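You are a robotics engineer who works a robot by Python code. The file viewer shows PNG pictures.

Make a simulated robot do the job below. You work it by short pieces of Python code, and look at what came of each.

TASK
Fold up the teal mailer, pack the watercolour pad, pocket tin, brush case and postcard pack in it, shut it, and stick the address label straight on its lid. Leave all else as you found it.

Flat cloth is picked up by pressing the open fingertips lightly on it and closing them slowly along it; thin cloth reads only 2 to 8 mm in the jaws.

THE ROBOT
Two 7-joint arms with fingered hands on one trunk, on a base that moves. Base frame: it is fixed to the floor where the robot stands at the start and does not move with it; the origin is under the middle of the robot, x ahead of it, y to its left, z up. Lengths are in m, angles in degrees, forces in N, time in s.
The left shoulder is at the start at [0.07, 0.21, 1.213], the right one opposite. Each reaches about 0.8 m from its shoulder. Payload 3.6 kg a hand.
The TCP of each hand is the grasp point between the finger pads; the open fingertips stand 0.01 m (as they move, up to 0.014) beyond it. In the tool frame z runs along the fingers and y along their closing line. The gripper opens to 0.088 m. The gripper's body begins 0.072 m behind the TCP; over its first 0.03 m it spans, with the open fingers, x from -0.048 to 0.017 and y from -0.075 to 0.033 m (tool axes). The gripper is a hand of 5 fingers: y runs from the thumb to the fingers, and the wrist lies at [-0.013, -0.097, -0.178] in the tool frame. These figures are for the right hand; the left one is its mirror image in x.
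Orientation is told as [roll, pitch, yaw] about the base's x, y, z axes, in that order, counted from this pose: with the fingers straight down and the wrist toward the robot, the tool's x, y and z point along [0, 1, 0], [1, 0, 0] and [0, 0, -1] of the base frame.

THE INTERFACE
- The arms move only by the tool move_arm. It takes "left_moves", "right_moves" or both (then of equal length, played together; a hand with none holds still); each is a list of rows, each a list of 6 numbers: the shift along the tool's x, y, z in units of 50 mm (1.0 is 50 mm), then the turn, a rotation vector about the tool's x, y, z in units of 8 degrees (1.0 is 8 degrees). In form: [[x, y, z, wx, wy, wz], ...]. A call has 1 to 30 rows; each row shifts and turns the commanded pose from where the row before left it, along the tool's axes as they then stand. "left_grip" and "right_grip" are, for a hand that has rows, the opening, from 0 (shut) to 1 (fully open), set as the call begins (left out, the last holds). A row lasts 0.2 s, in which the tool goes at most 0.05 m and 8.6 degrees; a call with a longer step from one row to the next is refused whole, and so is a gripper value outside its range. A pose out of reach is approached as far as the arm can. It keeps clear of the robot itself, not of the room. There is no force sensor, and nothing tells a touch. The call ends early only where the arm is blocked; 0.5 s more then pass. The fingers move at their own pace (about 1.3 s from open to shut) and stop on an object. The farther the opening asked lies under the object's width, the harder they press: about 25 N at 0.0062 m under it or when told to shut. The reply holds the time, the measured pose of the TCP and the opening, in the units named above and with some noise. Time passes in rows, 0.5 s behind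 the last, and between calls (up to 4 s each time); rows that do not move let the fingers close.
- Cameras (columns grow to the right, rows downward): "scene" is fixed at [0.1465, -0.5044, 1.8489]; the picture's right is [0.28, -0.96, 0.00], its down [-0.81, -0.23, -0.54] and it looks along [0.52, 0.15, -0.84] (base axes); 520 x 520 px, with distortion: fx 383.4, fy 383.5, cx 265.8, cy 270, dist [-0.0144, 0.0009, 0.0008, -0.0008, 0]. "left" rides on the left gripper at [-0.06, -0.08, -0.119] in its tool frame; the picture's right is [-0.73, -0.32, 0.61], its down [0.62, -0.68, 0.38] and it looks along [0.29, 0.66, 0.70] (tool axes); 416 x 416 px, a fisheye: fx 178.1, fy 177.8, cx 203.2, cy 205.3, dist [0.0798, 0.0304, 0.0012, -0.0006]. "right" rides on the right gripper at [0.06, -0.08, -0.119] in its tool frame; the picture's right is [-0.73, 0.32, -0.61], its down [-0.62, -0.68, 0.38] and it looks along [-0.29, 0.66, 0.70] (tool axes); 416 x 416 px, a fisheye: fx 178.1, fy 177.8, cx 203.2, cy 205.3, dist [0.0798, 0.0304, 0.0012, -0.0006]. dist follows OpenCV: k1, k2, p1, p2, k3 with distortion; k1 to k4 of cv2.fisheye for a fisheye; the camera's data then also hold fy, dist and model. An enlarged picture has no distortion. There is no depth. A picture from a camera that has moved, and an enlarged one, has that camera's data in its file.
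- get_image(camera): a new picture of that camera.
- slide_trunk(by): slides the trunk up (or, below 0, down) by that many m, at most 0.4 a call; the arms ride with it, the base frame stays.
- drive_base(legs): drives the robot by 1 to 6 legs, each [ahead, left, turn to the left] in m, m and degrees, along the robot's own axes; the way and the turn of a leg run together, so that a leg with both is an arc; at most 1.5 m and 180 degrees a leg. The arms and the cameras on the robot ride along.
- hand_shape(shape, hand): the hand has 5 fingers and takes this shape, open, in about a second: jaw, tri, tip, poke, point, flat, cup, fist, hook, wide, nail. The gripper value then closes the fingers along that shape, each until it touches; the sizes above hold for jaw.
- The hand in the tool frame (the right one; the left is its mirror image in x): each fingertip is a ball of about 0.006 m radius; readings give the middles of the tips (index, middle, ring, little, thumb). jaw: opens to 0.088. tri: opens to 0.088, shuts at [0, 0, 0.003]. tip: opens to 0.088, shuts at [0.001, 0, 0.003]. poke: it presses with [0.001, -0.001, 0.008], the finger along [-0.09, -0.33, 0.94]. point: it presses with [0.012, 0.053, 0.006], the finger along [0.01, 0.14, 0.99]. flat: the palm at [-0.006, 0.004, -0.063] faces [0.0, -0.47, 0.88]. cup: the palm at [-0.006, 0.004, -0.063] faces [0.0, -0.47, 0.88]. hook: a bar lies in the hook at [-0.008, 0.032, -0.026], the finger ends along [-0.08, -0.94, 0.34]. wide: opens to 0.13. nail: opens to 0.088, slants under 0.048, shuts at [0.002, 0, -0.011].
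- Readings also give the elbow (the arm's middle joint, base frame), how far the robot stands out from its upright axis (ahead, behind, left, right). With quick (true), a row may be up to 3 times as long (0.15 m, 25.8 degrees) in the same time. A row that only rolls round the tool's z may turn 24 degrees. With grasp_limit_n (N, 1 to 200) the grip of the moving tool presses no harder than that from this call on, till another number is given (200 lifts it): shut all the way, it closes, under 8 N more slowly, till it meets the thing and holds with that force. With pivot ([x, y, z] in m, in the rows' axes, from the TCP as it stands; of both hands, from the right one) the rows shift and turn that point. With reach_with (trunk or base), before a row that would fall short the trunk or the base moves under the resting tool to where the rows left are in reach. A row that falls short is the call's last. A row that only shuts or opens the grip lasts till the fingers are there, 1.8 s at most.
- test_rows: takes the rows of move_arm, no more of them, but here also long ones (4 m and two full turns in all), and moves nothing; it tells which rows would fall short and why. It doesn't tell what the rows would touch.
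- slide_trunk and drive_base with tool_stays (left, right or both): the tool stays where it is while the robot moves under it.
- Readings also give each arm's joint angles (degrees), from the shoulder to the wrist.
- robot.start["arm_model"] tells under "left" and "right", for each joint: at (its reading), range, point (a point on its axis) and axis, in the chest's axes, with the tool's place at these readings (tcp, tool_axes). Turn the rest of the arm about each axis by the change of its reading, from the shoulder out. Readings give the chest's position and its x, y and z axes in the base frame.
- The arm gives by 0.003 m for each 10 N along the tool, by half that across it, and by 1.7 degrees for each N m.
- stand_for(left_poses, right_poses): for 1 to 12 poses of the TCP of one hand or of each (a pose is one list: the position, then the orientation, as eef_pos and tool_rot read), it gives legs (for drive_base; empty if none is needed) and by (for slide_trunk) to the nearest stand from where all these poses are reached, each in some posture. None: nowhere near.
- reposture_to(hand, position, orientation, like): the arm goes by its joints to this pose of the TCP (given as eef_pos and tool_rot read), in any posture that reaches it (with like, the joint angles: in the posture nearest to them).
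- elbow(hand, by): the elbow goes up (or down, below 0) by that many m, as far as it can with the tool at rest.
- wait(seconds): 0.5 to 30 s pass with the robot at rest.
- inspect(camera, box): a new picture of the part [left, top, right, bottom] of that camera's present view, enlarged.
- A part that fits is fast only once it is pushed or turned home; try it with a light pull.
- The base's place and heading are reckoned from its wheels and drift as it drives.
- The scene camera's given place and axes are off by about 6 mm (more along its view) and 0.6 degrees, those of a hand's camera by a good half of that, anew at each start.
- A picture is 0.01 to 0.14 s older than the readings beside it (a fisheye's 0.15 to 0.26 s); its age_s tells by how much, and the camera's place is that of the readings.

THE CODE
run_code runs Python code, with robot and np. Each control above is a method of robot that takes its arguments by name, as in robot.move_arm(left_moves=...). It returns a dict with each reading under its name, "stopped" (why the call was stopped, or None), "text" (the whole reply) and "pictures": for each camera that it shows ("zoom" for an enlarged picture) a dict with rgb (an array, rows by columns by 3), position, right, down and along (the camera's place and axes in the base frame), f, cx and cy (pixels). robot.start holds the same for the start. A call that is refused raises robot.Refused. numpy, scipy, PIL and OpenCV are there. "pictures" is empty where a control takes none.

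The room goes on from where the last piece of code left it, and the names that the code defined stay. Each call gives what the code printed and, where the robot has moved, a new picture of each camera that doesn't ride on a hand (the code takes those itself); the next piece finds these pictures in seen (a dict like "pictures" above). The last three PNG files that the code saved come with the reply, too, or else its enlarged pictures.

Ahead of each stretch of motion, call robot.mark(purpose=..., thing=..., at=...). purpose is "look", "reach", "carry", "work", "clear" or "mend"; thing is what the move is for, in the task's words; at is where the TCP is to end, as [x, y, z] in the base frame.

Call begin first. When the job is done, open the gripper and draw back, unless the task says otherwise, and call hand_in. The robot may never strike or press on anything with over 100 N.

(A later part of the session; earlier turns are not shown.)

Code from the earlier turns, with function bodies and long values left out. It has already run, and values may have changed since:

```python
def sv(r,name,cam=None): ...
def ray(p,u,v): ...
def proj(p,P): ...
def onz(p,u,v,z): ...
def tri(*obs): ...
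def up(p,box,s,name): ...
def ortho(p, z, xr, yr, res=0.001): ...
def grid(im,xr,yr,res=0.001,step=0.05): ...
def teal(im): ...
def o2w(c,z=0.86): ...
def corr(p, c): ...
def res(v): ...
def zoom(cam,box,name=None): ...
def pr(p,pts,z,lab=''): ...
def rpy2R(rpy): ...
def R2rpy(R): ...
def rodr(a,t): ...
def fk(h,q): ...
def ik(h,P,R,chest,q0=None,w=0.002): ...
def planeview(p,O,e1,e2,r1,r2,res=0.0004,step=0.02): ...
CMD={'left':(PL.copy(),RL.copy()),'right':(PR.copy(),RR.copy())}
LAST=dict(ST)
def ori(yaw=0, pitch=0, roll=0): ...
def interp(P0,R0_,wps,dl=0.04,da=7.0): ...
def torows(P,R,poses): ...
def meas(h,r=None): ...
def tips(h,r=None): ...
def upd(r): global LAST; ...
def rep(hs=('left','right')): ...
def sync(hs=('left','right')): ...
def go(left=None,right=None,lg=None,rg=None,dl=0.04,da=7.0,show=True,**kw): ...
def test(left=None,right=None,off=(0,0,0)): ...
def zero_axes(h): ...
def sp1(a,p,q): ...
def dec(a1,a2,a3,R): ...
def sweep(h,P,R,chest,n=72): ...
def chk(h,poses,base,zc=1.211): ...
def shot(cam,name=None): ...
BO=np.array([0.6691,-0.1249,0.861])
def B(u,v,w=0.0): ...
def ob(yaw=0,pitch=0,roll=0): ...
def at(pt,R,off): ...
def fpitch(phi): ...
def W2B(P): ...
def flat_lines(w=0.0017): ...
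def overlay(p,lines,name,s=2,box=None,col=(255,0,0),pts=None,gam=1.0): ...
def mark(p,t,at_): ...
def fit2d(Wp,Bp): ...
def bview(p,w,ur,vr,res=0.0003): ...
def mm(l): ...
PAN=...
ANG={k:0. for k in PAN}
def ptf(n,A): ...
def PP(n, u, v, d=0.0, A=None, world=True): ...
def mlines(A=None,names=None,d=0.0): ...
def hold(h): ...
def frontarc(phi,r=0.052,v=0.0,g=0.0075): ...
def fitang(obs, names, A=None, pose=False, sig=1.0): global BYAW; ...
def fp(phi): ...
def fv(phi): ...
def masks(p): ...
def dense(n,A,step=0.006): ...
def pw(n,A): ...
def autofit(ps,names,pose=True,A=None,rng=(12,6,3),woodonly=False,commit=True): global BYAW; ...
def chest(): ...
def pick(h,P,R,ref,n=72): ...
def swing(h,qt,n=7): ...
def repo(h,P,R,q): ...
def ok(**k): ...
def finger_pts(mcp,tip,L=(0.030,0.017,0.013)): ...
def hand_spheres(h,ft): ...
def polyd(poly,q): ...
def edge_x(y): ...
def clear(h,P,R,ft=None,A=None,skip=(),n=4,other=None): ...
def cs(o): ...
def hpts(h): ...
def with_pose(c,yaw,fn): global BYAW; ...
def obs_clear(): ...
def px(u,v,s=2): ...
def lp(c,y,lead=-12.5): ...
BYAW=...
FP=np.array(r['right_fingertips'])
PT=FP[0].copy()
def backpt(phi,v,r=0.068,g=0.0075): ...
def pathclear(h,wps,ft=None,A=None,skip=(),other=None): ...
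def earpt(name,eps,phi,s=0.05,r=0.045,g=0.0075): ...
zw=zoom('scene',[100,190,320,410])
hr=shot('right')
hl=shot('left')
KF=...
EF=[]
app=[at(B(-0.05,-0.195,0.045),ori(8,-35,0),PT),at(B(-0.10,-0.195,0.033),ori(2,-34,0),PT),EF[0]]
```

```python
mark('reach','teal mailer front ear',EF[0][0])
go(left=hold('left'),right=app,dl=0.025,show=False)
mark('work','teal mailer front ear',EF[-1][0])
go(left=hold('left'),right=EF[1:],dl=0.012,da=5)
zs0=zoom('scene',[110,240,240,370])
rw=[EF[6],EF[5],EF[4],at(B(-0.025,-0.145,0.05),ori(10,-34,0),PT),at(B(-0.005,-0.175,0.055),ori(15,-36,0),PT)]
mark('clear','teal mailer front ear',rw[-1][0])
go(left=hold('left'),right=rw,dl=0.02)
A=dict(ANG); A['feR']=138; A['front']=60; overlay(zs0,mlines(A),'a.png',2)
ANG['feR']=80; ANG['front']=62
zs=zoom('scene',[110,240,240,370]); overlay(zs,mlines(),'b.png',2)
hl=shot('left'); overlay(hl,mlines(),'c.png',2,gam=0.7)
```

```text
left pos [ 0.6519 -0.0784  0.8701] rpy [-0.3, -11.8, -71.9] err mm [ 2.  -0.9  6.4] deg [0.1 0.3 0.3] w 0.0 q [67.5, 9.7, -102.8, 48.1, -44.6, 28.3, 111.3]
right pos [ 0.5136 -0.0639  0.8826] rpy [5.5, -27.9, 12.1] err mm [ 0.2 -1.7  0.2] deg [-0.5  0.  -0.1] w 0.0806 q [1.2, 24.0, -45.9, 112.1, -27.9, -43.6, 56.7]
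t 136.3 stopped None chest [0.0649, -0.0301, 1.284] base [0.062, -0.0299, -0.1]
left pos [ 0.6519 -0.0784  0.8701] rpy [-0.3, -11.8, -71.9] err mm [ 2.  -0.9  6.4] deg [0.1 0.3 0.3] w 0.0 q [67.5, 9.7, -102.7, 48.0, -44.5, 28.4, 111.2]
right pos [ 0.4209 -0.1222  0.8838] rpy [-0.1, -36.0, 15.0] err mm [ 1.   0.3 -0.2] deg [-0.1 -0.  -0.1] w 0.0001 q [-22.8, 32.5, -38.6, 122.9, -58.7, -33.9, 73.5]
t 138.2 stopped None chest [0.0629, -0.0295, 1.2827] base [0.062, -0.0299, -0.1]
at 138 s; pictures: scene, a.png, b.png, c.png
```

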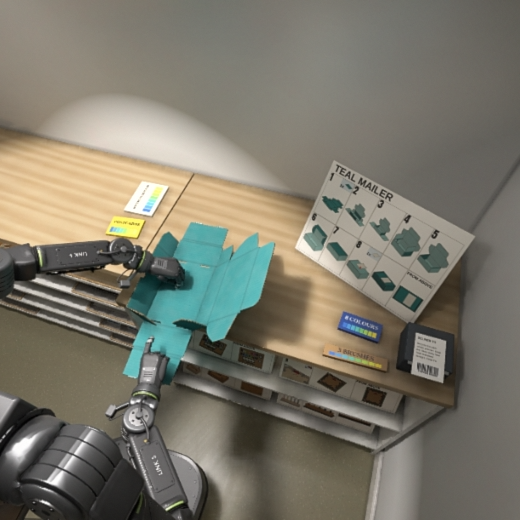

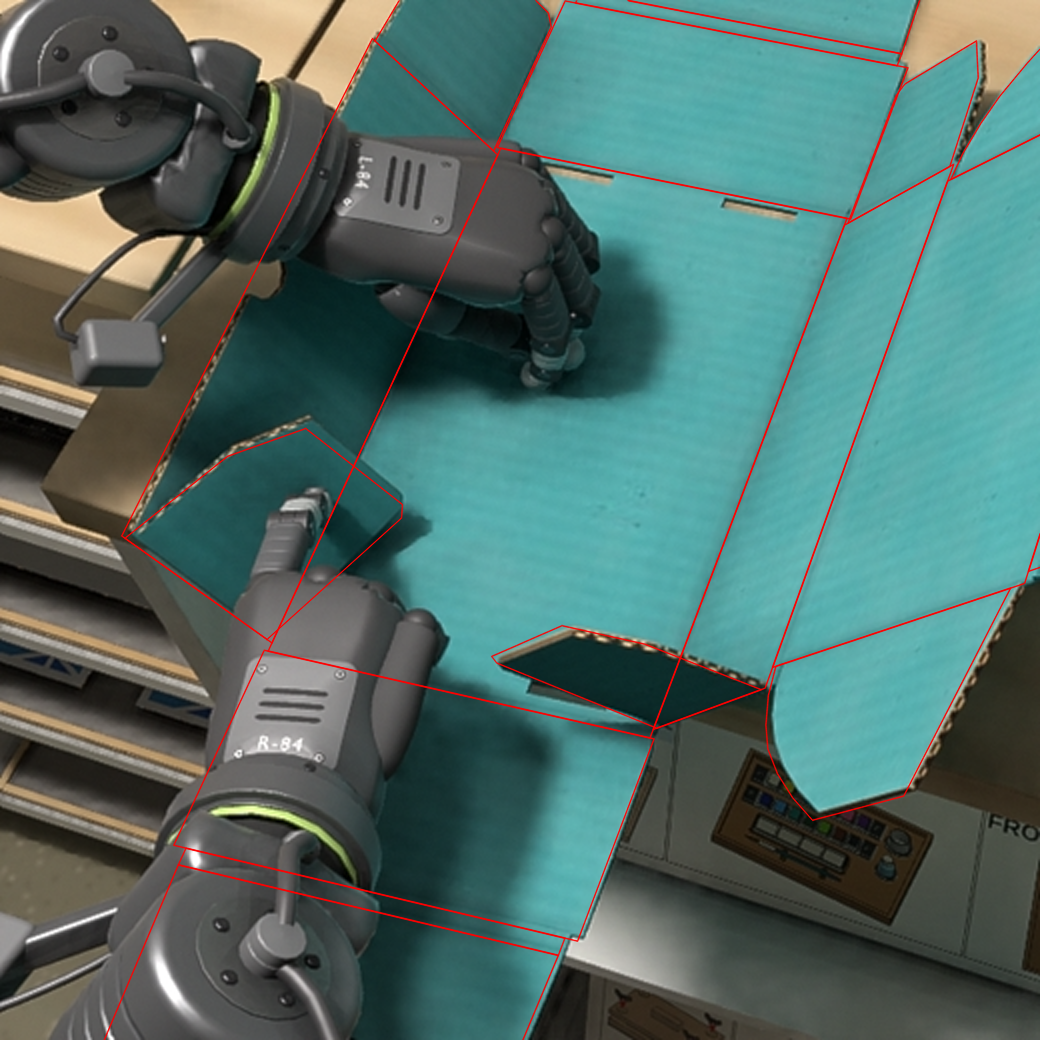

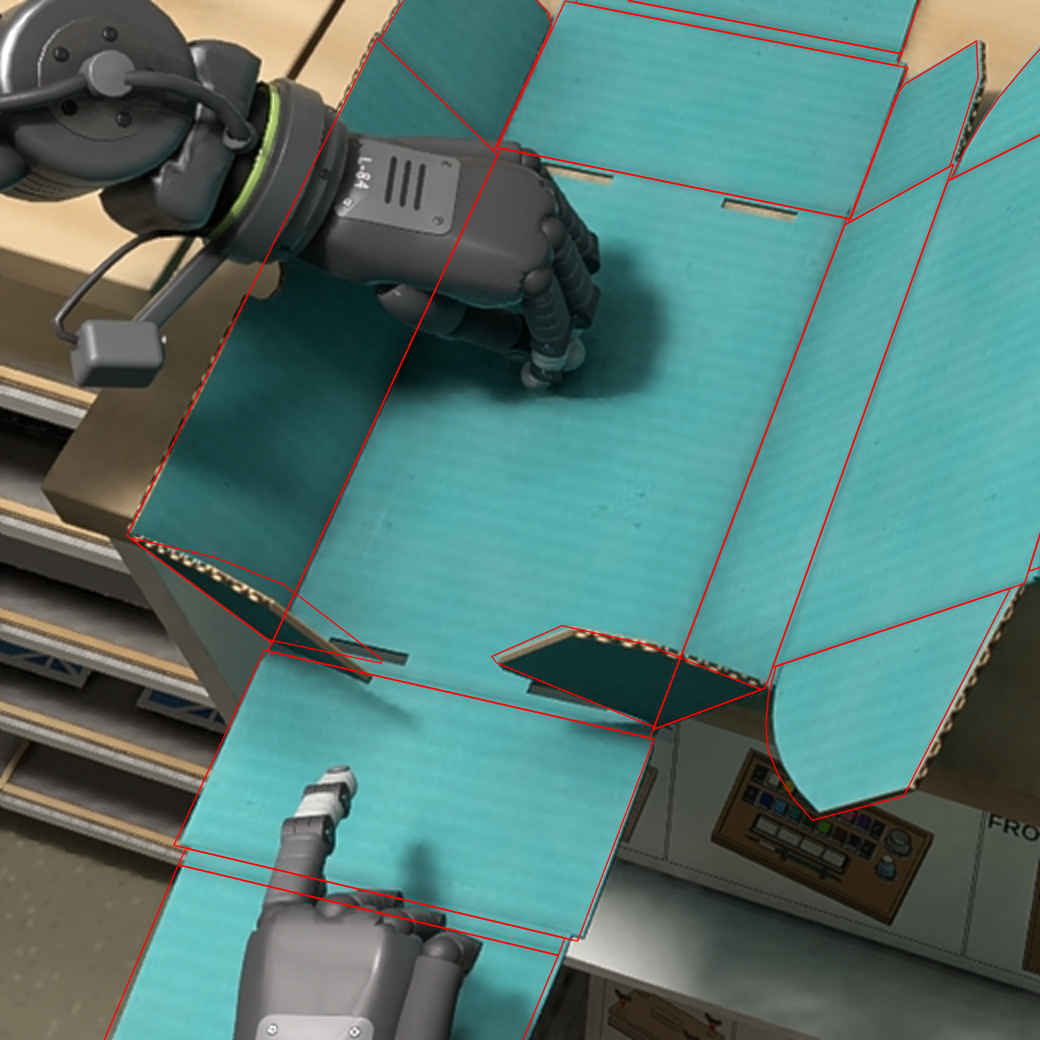

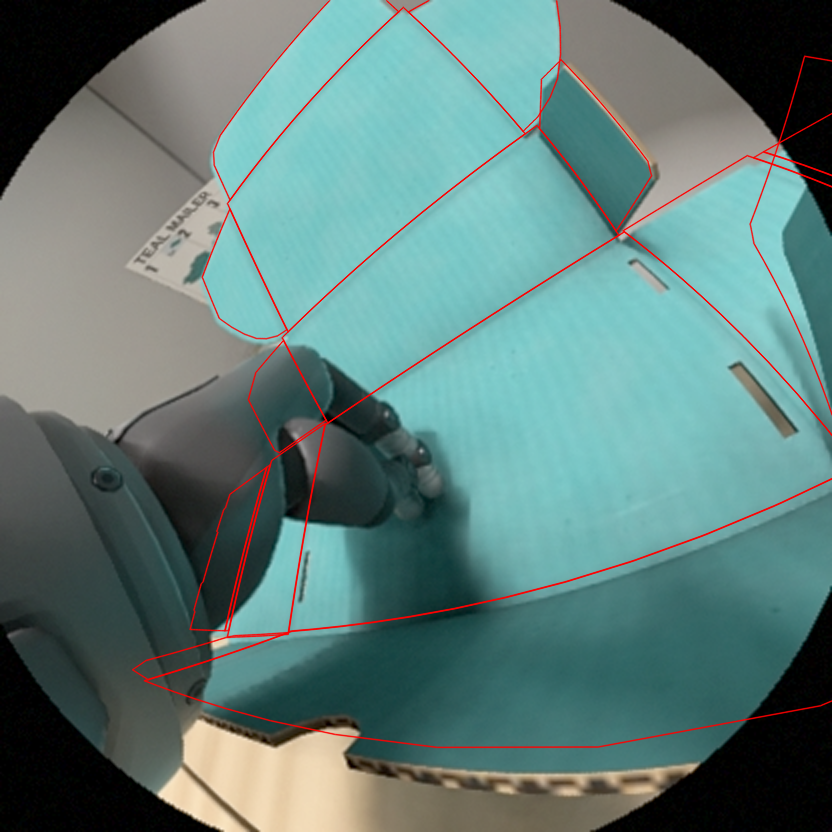

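```python
ANG['front']=61
ANG.update(fitang([(zs,px(268,599),'feR',(-128,-177)),(zs,px(369,680),'feR',(-78,-177)),(zs,px(133,537),'front',(-145,-109.5))],['feR','front']))
mark('work','teal mailer front ear',EF[-1][0])
go(left=hold('left'),right=[EF[3]+(0.02,)]+EF[4:],dl=0.012,da=5)
upd(robot.wait(seconds=30))
mark('clear','teal mailer front ear',rw[-1][0])
go(left=hold('left'),right=rw,dl=0.02)
ANG['feR']=90
zs=zoom('scene',[110,240,240,370]); overlay(zs,mlines(),'b.png',2)
```

```text
{'feR': np.float64(73.7), 'front': np.float64(62.1)} [ 0.6334 -0.0956  0.8615] -87.05 res [ 1.4  2.2  0.1 -1.2 -3.3 -1. ]
left pos [ 0.6519 -0.0784  0.8701] rpy [-0.3, -11.8, -71.9] err mm [ 2.  -0.9  6.4] deg [0.1 0.3 0.3] w 0.0 q [67.5, 9.8, -102.8, 48.2, -44.6, 28.3, 111.4]
right pos [ 0.514  -0.0614  0.8815] rpy [5.7, -27.9, 12.0] err mm [ 0.6  0.8 -0.9] deg [-0.3  0.  -0.1] w 0.0807 q [0.8, 23.2, -45.3, 111.9, -27.9, -43.4, 55.8]
t 141.0 stopped None chest [0.0642, -0.0292, 1.2828] base [0.062, -0.0299, -0.1]
left pos [ 0.6518 -0.0783  0.8701] rpy [-0.3, -11.8, -71.9] err mm [ 1.9 -0.8  6.4] deg [0.1 0.3 0.3] w 0.0 q [67.5, 9.7, -102.7, 48.0, -44.5, 28.4, 111.2]
right pos [ 0.4198 -0.1208  0.8859] rpy [0.0, -35.9, 14.9] err mm [-0.1  1.7  1.9] deg [-0.   0.1 -0.1] w 0.0 q [-23.9, 31.5, -37.3, 123.3, -58.0, -32.9, 71.9]
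t 173.0 stopped None chest [0.0633, -0.0301, 1.2821] base [0.062, -0.0299, -0.1]
at 173 s; pictures: scene, b.png
```

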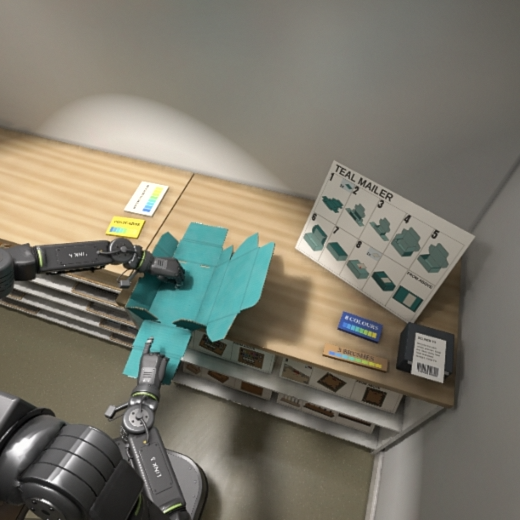

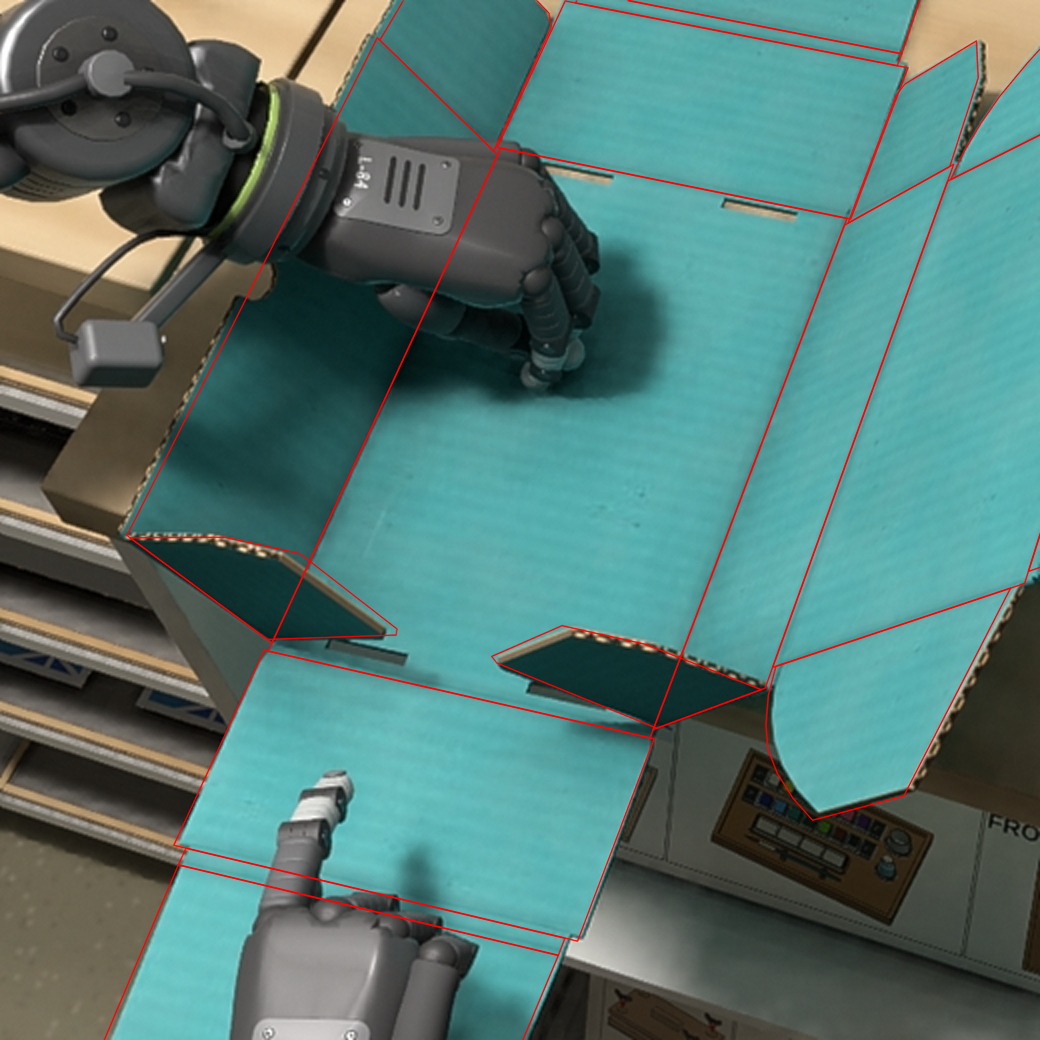

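```python
ANG['feR']=88.5; ANG['front']=60
def surf(n,step=0.003):
    poly=PAN[n][3]; lo,hi=poly.min(0),poly.max(0)
    g=np.stack(np.meshgrid(np.arange(lo[0],hi[0],step),np.arange(lo[1],hi[1],step)),-1).reshape(-1,2)
    return np.r_[g[polyd(poly,g)==0],dense(n,ANG,0.002)]
SF={n:surf(n) for n in PAN}
def pdist(a,b,A,far=0):
    Ra,ta=ptf(a,A); Rb,tb=ptf(b,A); s=SF[a]
    q=np.c_[s,np.zeros(len(s))]@Ra.T+ta
    if far: q=q[q[:,2]>far]
    l=(q-tb)@Rb
    return np.hypot(polyd(PAN[b][3],l[:,:2]),l[:,2]).min()
for ph in (45,50,60,70):
    row=[]
    for th in (95,105,115,125,135,140):
        A=dict(ANG); A['front']=ph; A['sideR']=th; best=None
        for e in range(140,80,-2):
            A['feR']=e
            if pdist('feR','sideR',A,0.012)>0.0019: best=e
            else: break
        row.append(best)
    print(ph,row)
```

```text
45 [96, 110, 124, 136, None, None]
50 [98, 112, 126, None, None, None]
60 [100, 118, 136, None, None, None]
70 [102, 130, None, None, None, None]
at 173 s; pictures: none, as the robot has not moved
```

```python
FL=np.array(LAST['left_fingertips'])
def AW(th,be=0,side='R',**k):
    A=dict(ANG); A['side'+side]=th; A['strip'+side]=be/2; A['inner'+side]=be/2; A.update(k); return A
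base=(0.063,-0.03)
for u,v,yaw in ((-0.022,0.05,15),(-0.025,0.06,25),(-0.03,0.065,30)):
    R=ob(yaw,-12); P=B(u,v,0.0088-(FL@R.T)[:2,2].min())
    for A in (AW(122),AW(120,45),AW(115,100)): print(u,v,yaw,cs(clear('left',P,R,FL,A,skip=('idx6','mid6','idx5','mid5','ring6'),n=3)))
    chk('left',[(P,R)],base,1.283); chk('left',[(P,R)],base,1.24)
def sidept(th,u=0.03,rho=0.062,g=0.0075,side='R'):
    s=1 if side=='L' else -1
    return PP('side'+side,u,s*(0.1128+rho),-g,AW(th,0,side))
KS=[(0,0.045,(70,-72,0)),(15,0.04,(66,-68,0)),(35,0.03,(58,-60,0)),(60,0.02,(46,-52,0)),(90,0.01,(32,-40,0)),(108,0.005,(26,-32,0)),(122,0.0,(22,-24,0))]
for th,u,o in KS:
    P,R=at(sidept(th,u),ori(*o),PT)
    print(th,cs(clear('right',P,R,FP,AW(th),skip=('idx6',),n=4))); chk('right',[(P,R)],base,1.24)
```

```text
-0.022 0.05 15 table/idx6:2 base/th4:7 front/flange:17
-0.022 0.05 15 table/idx6:2 base/th4:7 front/flange:17
-0.022 0.05 15 table/idx6:2 base/th4:7 front/flange:17
   [ 0.682 -0.071  0.871] [ -0. -12. -72.] mg 26 q [ 63.   3. -90.  29. 130. -40. -77.] elb [0.41 0.16 1.15] wr [0.65 0.06 1.03]
   [ 0.682 -0.071  0.871] [ -0. -12. -72.] mg 32 q [ 67.   9. -90.  44. 122. -38. -63.] elb [0.42 0.2  1.12] wr [0.65 0.06 1.03]
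-0.025 0.06 25 table/idx6:2 base/th4:7 innerR/cam:12
-0.025 0.06 25 table/idx6:2 base/th4:7 front/flange:17
-0.025 0.06 25 table/idx6:2 base/th4:7 front/flange:17
   [ 0.692 -0.068  0.871] [ -0. -12. -62.] mg 30 q [ 63.   7. -90.  39. 119. -29. -59.] elb [0.41 0.19 1.14] wr [0.64 0.05 1.03]
   [ 0.692 -0.068  0.871] [ -0. -12. -62.] mg 35 q [ 67.  12. -90.  51. 108. -29. -44.] elb [0.42 0.21 1.12] wr [0.64 0.05 1.03]
-0.03 0.065 30 table/idx6:2 base/th4:7 innerR/cam:7
-0.03 0.065 30 table/idx6:2 base/th4:7 front/flange:18
-0.03 0.065 30 table/idx6:2 base/th4:7 front/flange:18
   [ 0.697 -0.062  0.871] [ -0. -12. -57.] mg 31 q [ 63.   8. -90.  43. 111. -25. -47.] elb [0.41 0.2  1.14] wr [0.64 0.06 1.03]
   [ 0.697 -0.062  0.871] [ -0. -12. -57.] mg 36 q [ 67.  13. -90.  53.  99. -27. -32.] elb [0.41 0.22 1.12] wr [0.64 0.06 1.03]
0 sideR/idx4:-4 stripR/idx2:0 innerR/idx2:5 table/palm:50
   [ 0.467 -0.168  0.803] [  0. -72.  70.] NONE
15 sideR/idx4:-3 stripR/idx2:-2 innerR/idx2:2 base/lit2:52
   [ 0.464 -0.167  0.821] [ -0. -68.  66.] mg 10 q [  -1.   29.  -23.   69.  153.  -71. -130.] elb [ 0.16 -0.38  0.97] wr [ 0.39 -0.36  0.8 ]
35 sideR/idx4:-2 stripR/idx3:-1 innerR/idx2:1 dustR/palm:42
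   [ 0.464 -0.163  0.845] [ -0. -60.  58.] mg 26 q [ -13.   25.   -9.   89.  135.  -55. -117.] elb [ 0.1  -0.37  0.96] wr [ 0.37 -0.34  0.85]
60 sideR/idx5:1 stripR/idx4:3 innerR/idx4:6 beR/idx5:30
   [ 0.471 -0.155  0.869] [ -0. -52.  46.] mg 37 q [  1.  55. -50. 107.  38.  24.  -2.] elb [ 0.15 -0.48  1.05] wr [ 0.34 -0.31  0.9 ]
90 sideR/idx5:3 stripR/idx5:7 innerR/idx4:10 beR/idx5:15
   [ 0.486 -0.144  0.889] [  0. -40.  32.] mg 22 q [  59.   58. -118.  122.  -59.  -50.  121.] elb [ 0.29 -0.49  1.13] wr [ 0.33 -0.25  0.96]
108 sideR/idx5:5 stripR/idx5:8 beR/ring0:10 innerR/idx5:12
   [ 0.498 -0.137  0.894] [ -0. -32.  26.] mg 18 q [  70.   52. -125.  126.  -37.  -58.  113.] elb [ 0.32 -0.47  1.16] wr [ 0.34 -0.23  0.99]
122 beR/lit1:-3 sideR/idx5:5 stripR/idx5:9 innerR/idx5:13
   [ 0.506 -0.13   0.896] [ -0. -24.  22.] mg 17 q [  79.   46. -129.  127.  -19.  -61.  110.] elb [ 0.36 -0.45  1.18] wr [ 0.36 -0.2   1.02]
at 173 s; pictures: none, as the robot has not moved
```

```python
RLh=ob(15,-12); PLh=B(-0.022,0.048,0.0088-(FL@RLh.T)[:2,2].min())
KS=[(0,0.048,(52,-64,0)),(15,0.038,(52,-62,0)),(35,0.025,(48,-57,0)),(60,0.015,(40,-50,0)),(90,0.0,(26,-40,0)),(108,-0.01,(18,-32,0)),(124,-0.015,(12,-25,0))]
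WS=[at(sidept(th,u),ori(*o),PT) for th,u,o in KS]
for (th,u,o),(P,R) in zip(KS,WS): print(th,cs(clear('right',P,R,FP,AW(th,beR=min(140,max(84,th+5)),feR=min(140,max(88,th+10))),skip=('idx6',),n=4,other=(PLh,RLh))))
R1=ori(52,-64)
app=[at(B(0.07,-0.2,0.04),ori(40,-52,0),PT),at(B(0.10,-0.205,0.0),R1,PT),at(B(0.09,-0.195,-0.022),R1,PT),at(sidept(0,0.048,g=0.022),R1,PT)]
print(pathclear('right',app,FP))
Pl,Rl=CMD['left']; off_l=np.array([0.002,-0.001,0])
lw=[(Pl+[0,0,0.014],Rl,0.02),(PLh+[0,0,0.008]-off_l,RLh,0.03),(PLh+[0,0,-0.007]-off_l,RLh,0.008)]
print(test(left=lw)[:100]); print(test(right=app+WS)[:200])
```

```text
0 sideR/idx3:-7 stripR/idx3:-5 innerR/idx2:-3 base/idx5:58
15 sideR/idx4:-4 stripR/idx2:-4 innerR/idx2:-4 beR/idx5:59
35 sideR/idx4:-2 stripR/idx4:-0 innerR/idx2:1 beR/idx5:49
60 sideR/idx5:1 stripR/idx4:3 innerR/idx4:6 beR/idx5:31
90 sideR/idx5:4 stripR/idx5:7 innerR/idx4:10 beR/idx5:28
108 sideR/idx5:5 stripR/idx5:8 innerR/idx5:12 feR/idx5:31
124 sideR/idx5:5 stripR/idx5:9 innerR/idx5:14 feR/idx5:33
stripR/idx2:7 at 23/24
every row is in reach
left fingertips at the last pose, as now bent (base frame): [[0.675, -0.07, 0.
every row is in reach
right fingertips at the last pose, as now bent (base frame): [[0.547, -0.085, 0.917], [0.48, -0.12, 0.936], [0.479, -0.134, 0.94], [0.48, -0.144, 0.942], [0.514, -0.089, 0.927]]
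at 173 s; pictures: scene
```

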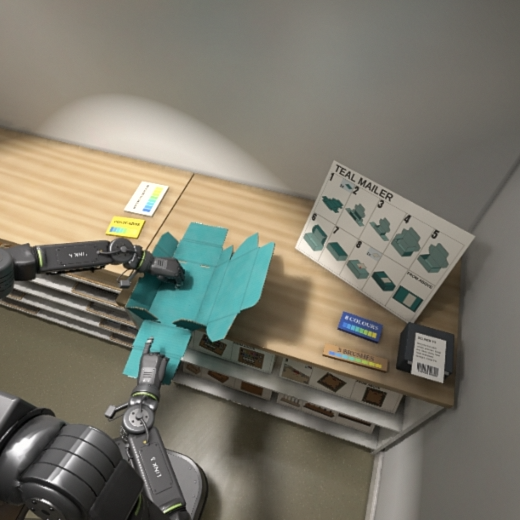

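```python
mark('reach','teal mailer side wall',app[-1][0])
go(left=lw,right=app,dl=0.025)
print(W2B(tips('left'))[:2],W2B(tips('right'))[0])
mark('work','teal mailer side wall',WS[4][0])
go(left=hold('left'),right=WS[:5],dl=0.012,da=5)
ANG.update(AW(88))
zs=zoom('scene',[100,230,250,380]); overlay(zs,mlines(),'b.png',2)
hl=shot('left'); overlay(hl,mlines(),'c.png',2,gam=0.7)
```

```text
left pos [ 0.6804 -0.0698  0.8703] rpy [-0.4, -11.8, -72.0] err mm [2.2 0.3 5.9] deg [ 0.1  0.4 -0. ] w 0.0 q [65.4, 2.7, -96.8, 29.9, -41.4, 38.5, 101.6]
right pos [ 0.4579 -0.1819  0.791 ] rpy [-0.2, -63.8, 52.3] err mm [ 1.  -4.  -0.6] deg [-0.2  0.1  0.1] w 0.0 q [-2.4, 25.2, -25.5, 57.2, -18.6, 67.3, 33.9]
t 176.9 stopped None chest [0.0635, -0.0306, 1.2818] base [0.062, -0.0299, -0.1]
[[-0.0238  0.0432  0.0077]
 [-0.0314  0.0545  0.0088]] [ 0.0516 -0.1728 -0.0243]
left pos [ 0.6811 -0.0693  0.8695] rpy [-0.4, -11.8, -72.0] err mm [2.9 0.8 5.1] deg [ 0.1  0.4 -0. ] w 0.0 q [65.4, 2.7, -96.8, 29.6, -41.4, 38.5, 101.5]
right pos [ 0.4829 -0.1327  0.8894] rpy [-0.4, -40.1, 26.3] err mm [ 0.9 -2.2  0.3] deg [-0.2 -0.2  0. ] w 0.0 q [-18.3, 28.6, -25.2, 115.6, -21.5, -11.2, 38.3]
t 180.3 stopped None chest [0.0634, -0.0303, 1.2818] base [0.062, -0.0299, -0.1]
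at 180 s; pictures: scene, b.png, c.png
```

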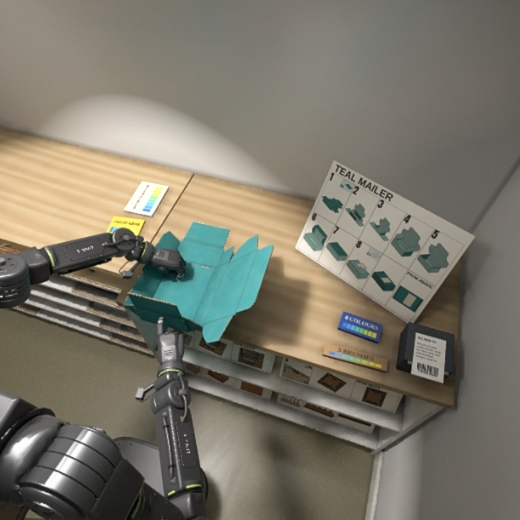

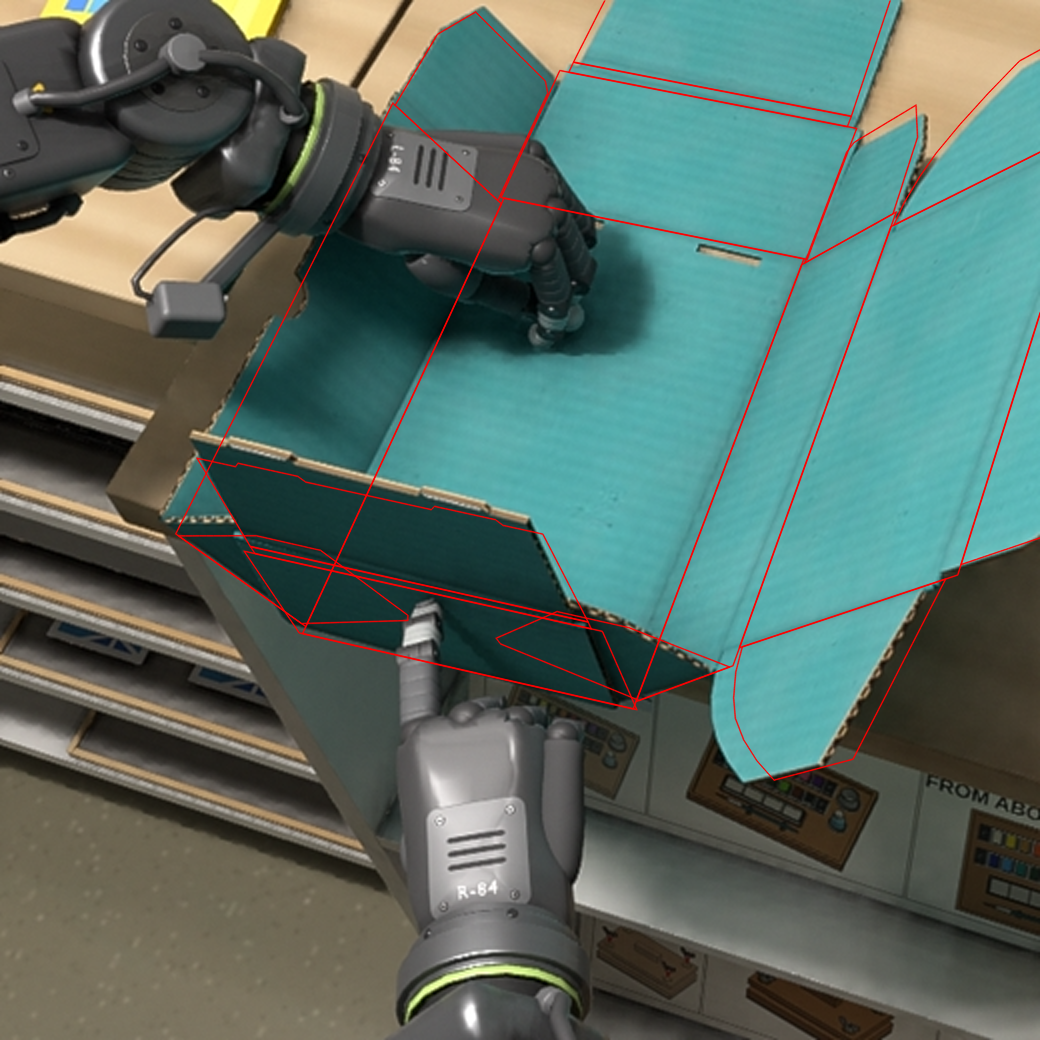

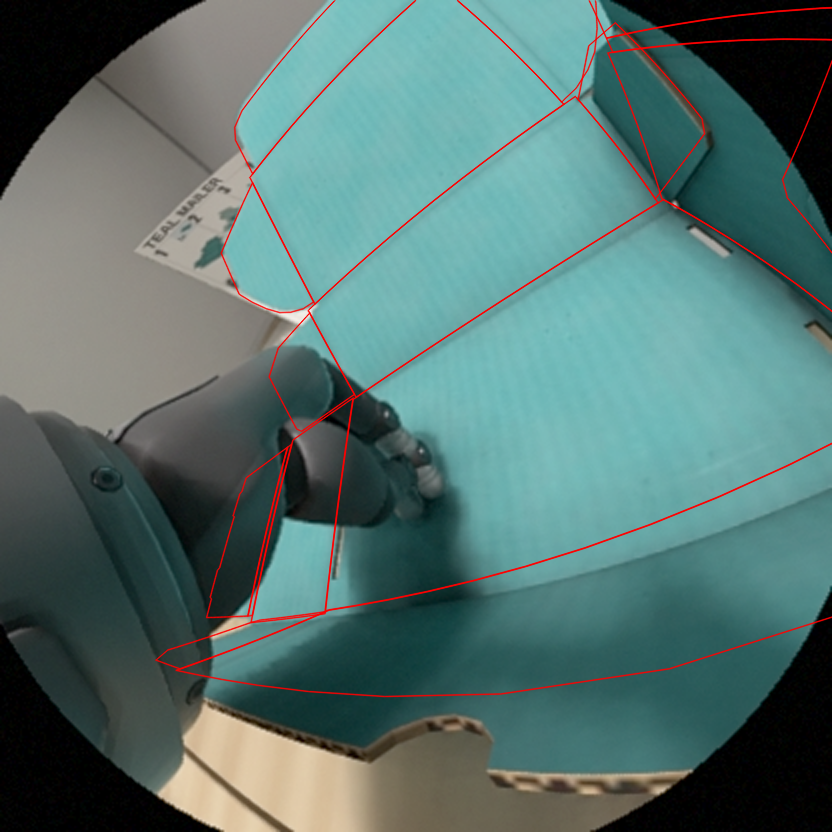

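```python
zw=zoom('scene',[100,190,320,410]); ANG.update(AW(91)); autofit([zw],['back','lid','front'],rng=(10,5,3))
WS=[at(sidept(th,u),ori(*o),PT) for th,u,o in [(106,-0.005,(19,-33,0)),(121,-0.008,(13,-26,0))]]
mark('work','teal mailer side wall',WS[-1][0])
go(left=hold('left'),right=WS,dl=0.006,da=4)
print(W2B(tips('right'))[0],W2B(sidept(121,-0.008)))
A=AW(120,beR=120,feR=130)
zs=zoom('scene',[100,230,250,380]); overlay(zs,mlines(A),'b.png',2)
hl=shot('left'); overlay(hl,mlines(A),'c.png',2,gam=0.7)
```

```text
{'back': 49.5, 'lid': -1.6, 'front': 59.4} [ 0.6331 -0.0922  0.8615] -89.11 n 307 med 0.31
left pos [ 0.6808 -0.0694  0.8695] rpy [-0.4, -11.8, -72.0] err mm [2.6 0.7 5.1] deg [ 0.1  0.4 -0. ] w 0.0 q [65.4, 2.6, -96.7, 29.5, -41.4, 38.5, 101.4]
right pos [ 0.5011 -0.1071  0.8972] rpy [0.0, -26.2, 13.4] err mm [-0.6  1.2  2.2] deg [ 0.  -0.2  0.4] w 0.0807 q [-10.5, 18.9, -30.7, 119.9, -19.8, -43.6, 33.7]
t 182.4 stopped None chest [0.0629, -0.03, 1.2819] base [0.062, -0.0299, -0.1]
[-0.009  -0.0896  0.0581] [-0.008  -0.0873  0.058 ]
at 182 s; pictures: scene, b.png, c.png
```

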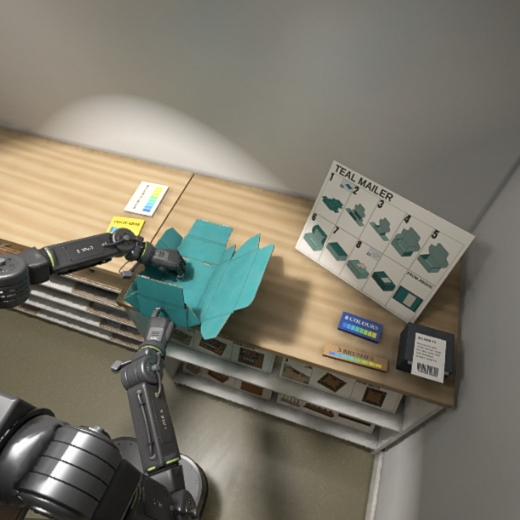

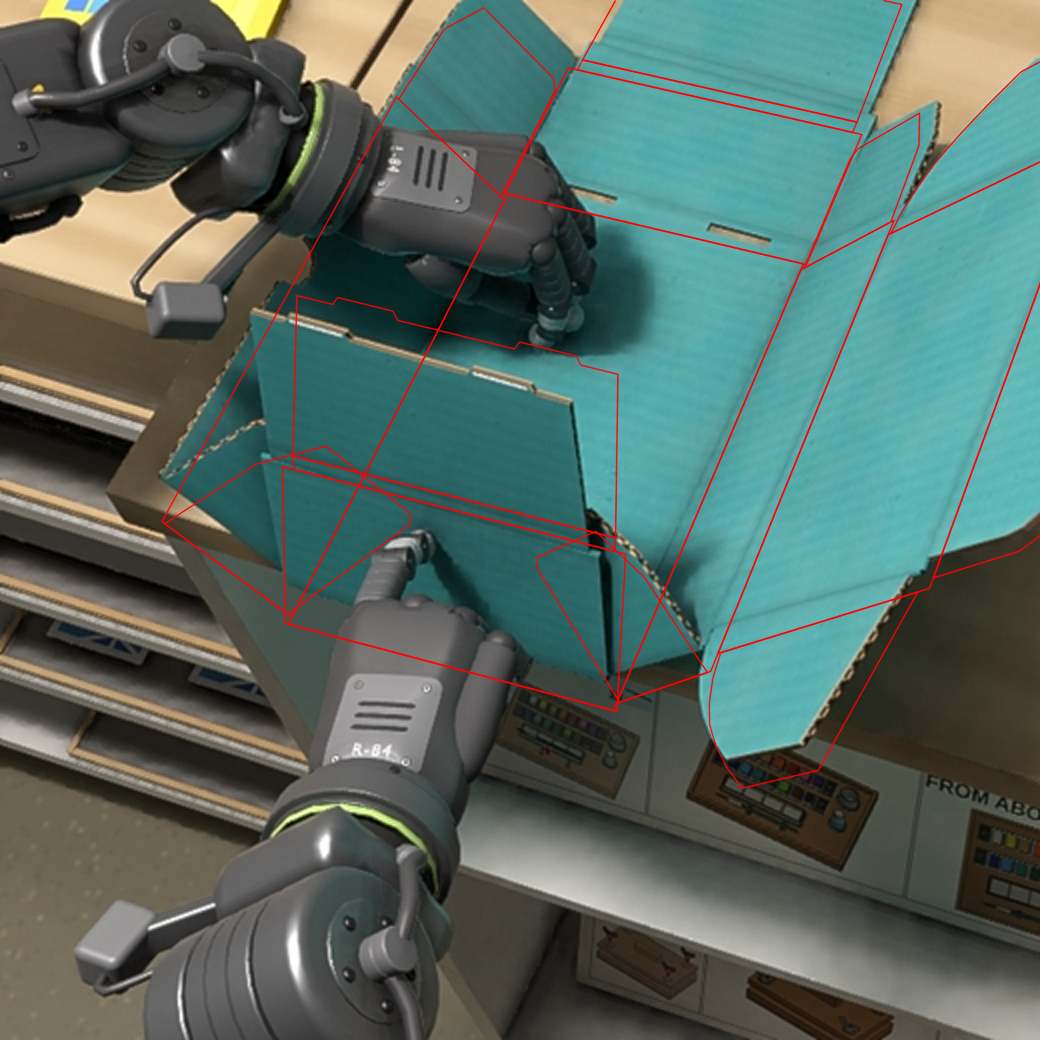

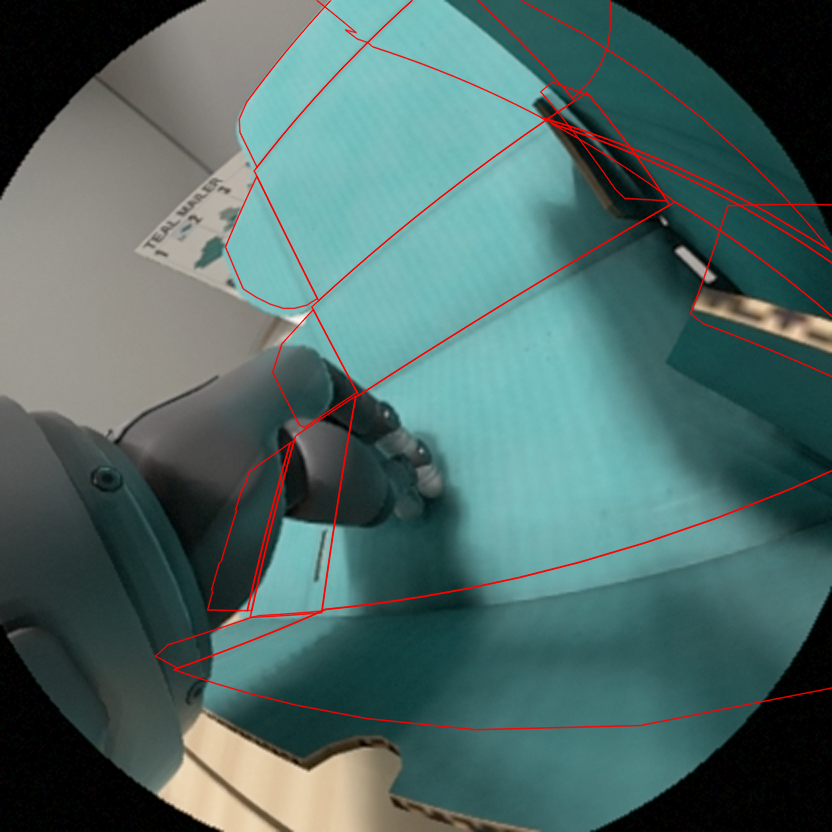

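```python
upd(robot.wait(seconds=10))
zw=zoom('scene',[100,190,320,410]); ANG.update(AW(108,beR=112,feR=118)); BO[:2]+=[0.014,0.002]; BYAW-=2
autofit([zw],['back','lid','front'],rng=(12,6,3))
zs=zoom('scene',[100,230,250,380])
ANG.update(fitang([(zs,px(251,310),'innerR',(-66,-267.5)),(zs,px(572,401),'innerR',(66,-267.5)),(zs,px(262,455),'sideR',(-73,-188.5)),(zs,px(601,553),'sideR',(73,-188.5))],['sideR']))
overlay(zs,mlines(),'b.png',2)
print(W2B(tips('left'))[:2],W2B(tips('right'))[0]); rep()
```

```text
{'back': 48.7, 'lid': -1.5, 'front': 58.0} [ 0.6506 -0.0885  0.8615] -91.01 n 289 med 0.45
{'sideR': np.float64(104.2)} [ 0.6506 -0.0885  0.8615] -91.01 res [-1.8  0.2 -0.9 -0.1  0.3 -2.1  0.4 -1.8]
[[-0.0197  0.025   0.0069]
 [-0.0281  0.0357  0.008 ]] [-0.0009 -0.1069  0.0568]
left pos [ 0.681  -0.0695  0.8695] rpy [-0.4, -11.8, -72.0] err mm [2.8 0.6 5.1] deg [ 0.1  0.4 -0. ] w 0.0 q [65.4, 2.6, -96.7, 29.6, -41.4, 38.5, 101.5]
right pos [ 0.4999 -0.1072  0.8954] rpy [0.0, -26.0, 13.3] err mm [-1.8  1.1  0.4] deg [ 0.  -0.   0.3] w 0.0807 q [-10.3, 18.9, -30.8, 119.6, -19.5, -43.7, 33.6]
t 192.4 stopped None chest [0.0633, -0.0301, 1.2818] base [0.062, -0.0299, -0.1]
at 192 s; pictures: scene, b.png
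```

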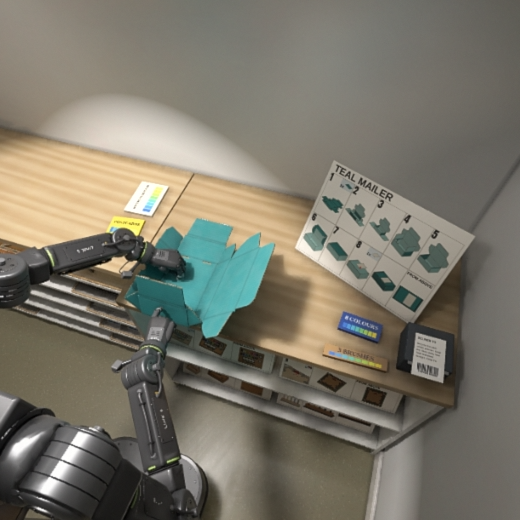

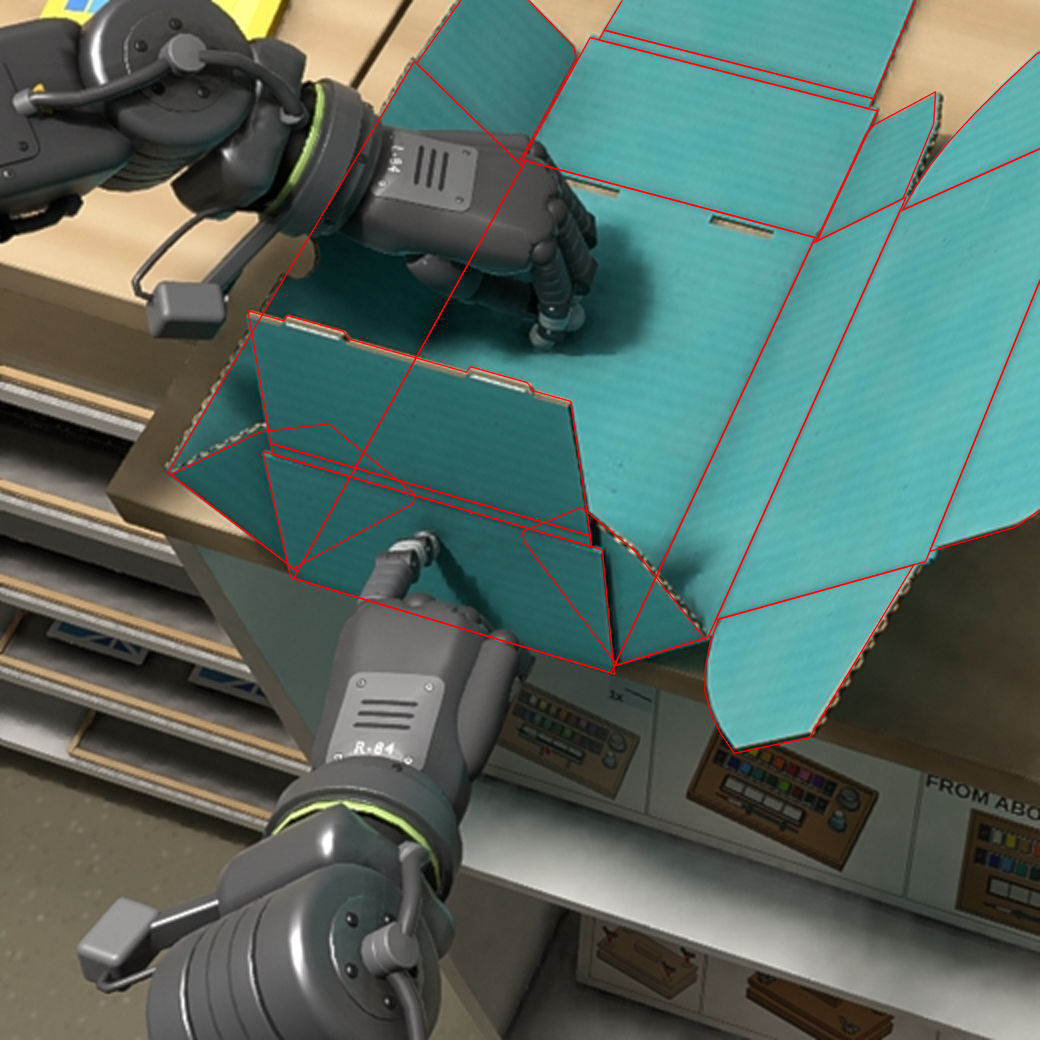

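```python
P,R=CMD['left']
mark('work','teal mailer side wall',sidept(122,-0.012))
go(left=[(P-[0,0,0.006],R)])
print(W2B(tips('left'))[:2])
WS=[at(sidept(th,u,rho=0.066),ori(*o),PT) for th,u,o in [(112,-0.006,(12,-24,0)),(123,-0.01,(10,-21,0))]]
go(left=hold('left'),right=WS,dl=0.005,da=4)
zw=zoom('scene',[100,190,320,410]); ANG.update(AW(120,beR=125,feR=138)); autofit([zw],['back','lid','front'],rng=(12,6,3))
print(W2B(tips('right'))[0],W2B(sidept(123,-0.01,rho=0.066)))
zs=zoom('scene',[100,230,250,380]); overlay(zs,mlines(),'b.png',2)
```

```text
left pos [ 0.6804 -0.0703  0.8702] rpy [-0.3, -12.2, -71.9] err mm [ 2.2 -0.2 11.8] deg [-0.3  0.2  0.1] w 0.0 q [64.9, 1.5, -95.9, 27.0, -40.9, 39.6, 100.0]
t 193.1 stopped None chest [0.0617, -0.0311, 1.2832] base [0.062, -0.03, -0.1]
[[-0.0189  0.0244  0.0076]
 [-0.0273  0.0351  0.0086]]
left pos [ 0.6805 -0.0702  0.8702] rpy [-0.3, -12.2, -71.9] err mm [ 2.3 -0.1 11.8] deg [-0.3  0.2  0.1] w 0.0 q [64.9, 1.4, -95.9, 26.8, -40.9, 39.7, 99.9]
right pos [ 0.5183 -0.0981  0.9035] rpy [-0.2, -21.2, 10.0] err mm [-2.2 -0.4  1.8] deg [-0.1 -0.2 -0.1] w 0.0807 q [-4.4, 14.3, -31.7, 117.7, -17.4, -54.1, 31.3]
t 195.1 stopped None chest [0.0614, -0.0312, 1.283] base [0.062, -0.0299, -0.1]
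{'back': 42.2, 'lid': -2.0, 'front': 49.5} [ 0.6504 -0.0884  0.8615] -91.05 n 289 med 0.38
[-0.007  -0.0854  0.062 ] [-0.01   -0.0831  0.0604]
at 195 s; pictures: scene, b.png
```

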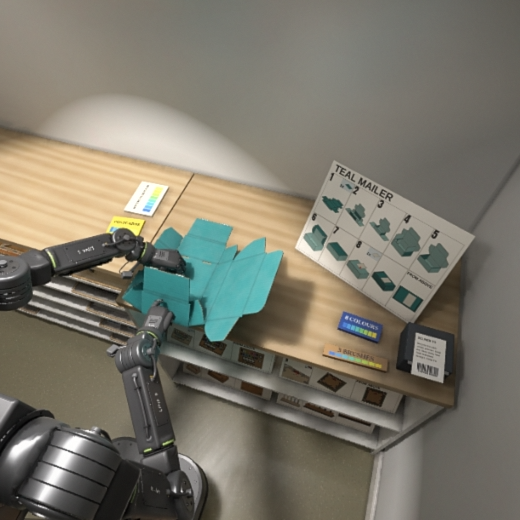

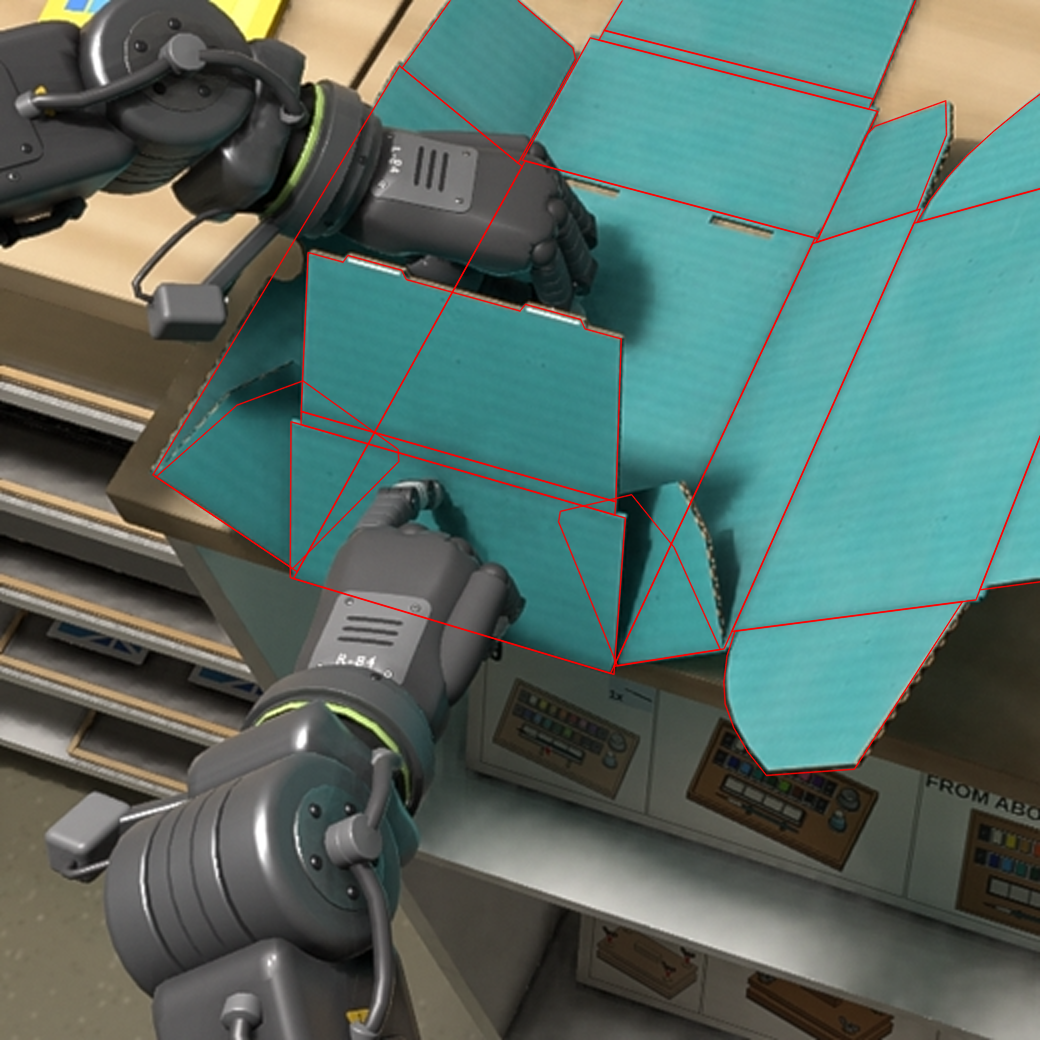

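```python
def innerpt(th,be,u=0.0,rho=0.055,g=0.0075,side='R'):
    s=1 if side=='L' else -1
    return PP('inner'+side,u,s*(0.1947+rho),-g,AW(th,be,side))
KR=[(119,0,0.008,(16,-24,0)),(117,3,0.03,(22,-26,0)),(114,10,0.052,(26,-26,0)),(111,40,0.056,(30,-20,0)),(108,70,0.056,(34,-12,0)),(104,104,0.056,(36,-4,0))]
WR=[]
for th,be,rho,o in KR:
    P,R=at(innerpt(th,be,0.0,rho),ori(*o),PT); WR.append((P,R))
    print(th,be,np.round(W2B(innerpt(th,be,0.0,rho)),3),cs(clear('right',P,R,FP,AW(th,be,beR=th+15,feR=th+15),skip=('idx6',),n=4,other=meas('left'))))
print(cs(clear('left',*meas('left'),None,AW(108,70),skip=('idx6','mid6','idx5','mid5','ring6','th4'),n=4)))
print(test(right=WR)[:200])
```

```text
119 0 [ 0.    -0.076  0.083] innerR/idx5:5 stripR/idx5:10 sideR/idx5:15 beR/lit2:53
117 3 [ 0.    -0.067  0.104] innerR/idx5:5 stripR/idx5:29 sideR/idx5:34 beR/lit2:50
114 10 [ 0.    -0.056  0.123] innerR/idx5:5 stripR/th2:44 sideR/th2:48 beR/ring2:53
111 40 [ 0.    -0.036  0.11 ] innerR/idx5:6 stripR/th2:32 sideR/th2:37 beR/ring4:38
108 70 [ 0.    -0.029  0.086] innerR/idx5:6 stripR/th2:20 beR/ring4:22 sideR/th2:26
104 104 [ 0.    -0.036  0.057] innerR/th2:-1 stripR/th1:7 beR/ring4:7 sideR/th1:12
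table/idx6:1 base/ring5:7 innerR/palm:12 feR/cam:23
every row is in reach
right fingertips at the last pose, as now bent (base frame): [[0.615, -0.089, 0.919], [0.576, -0.141, 0.962], [0.582, -0.153, 0.967], [0.587, -0.161, 0.97], [0.59, -0.103, 0.939]
at 195 s; pictures: scene
```

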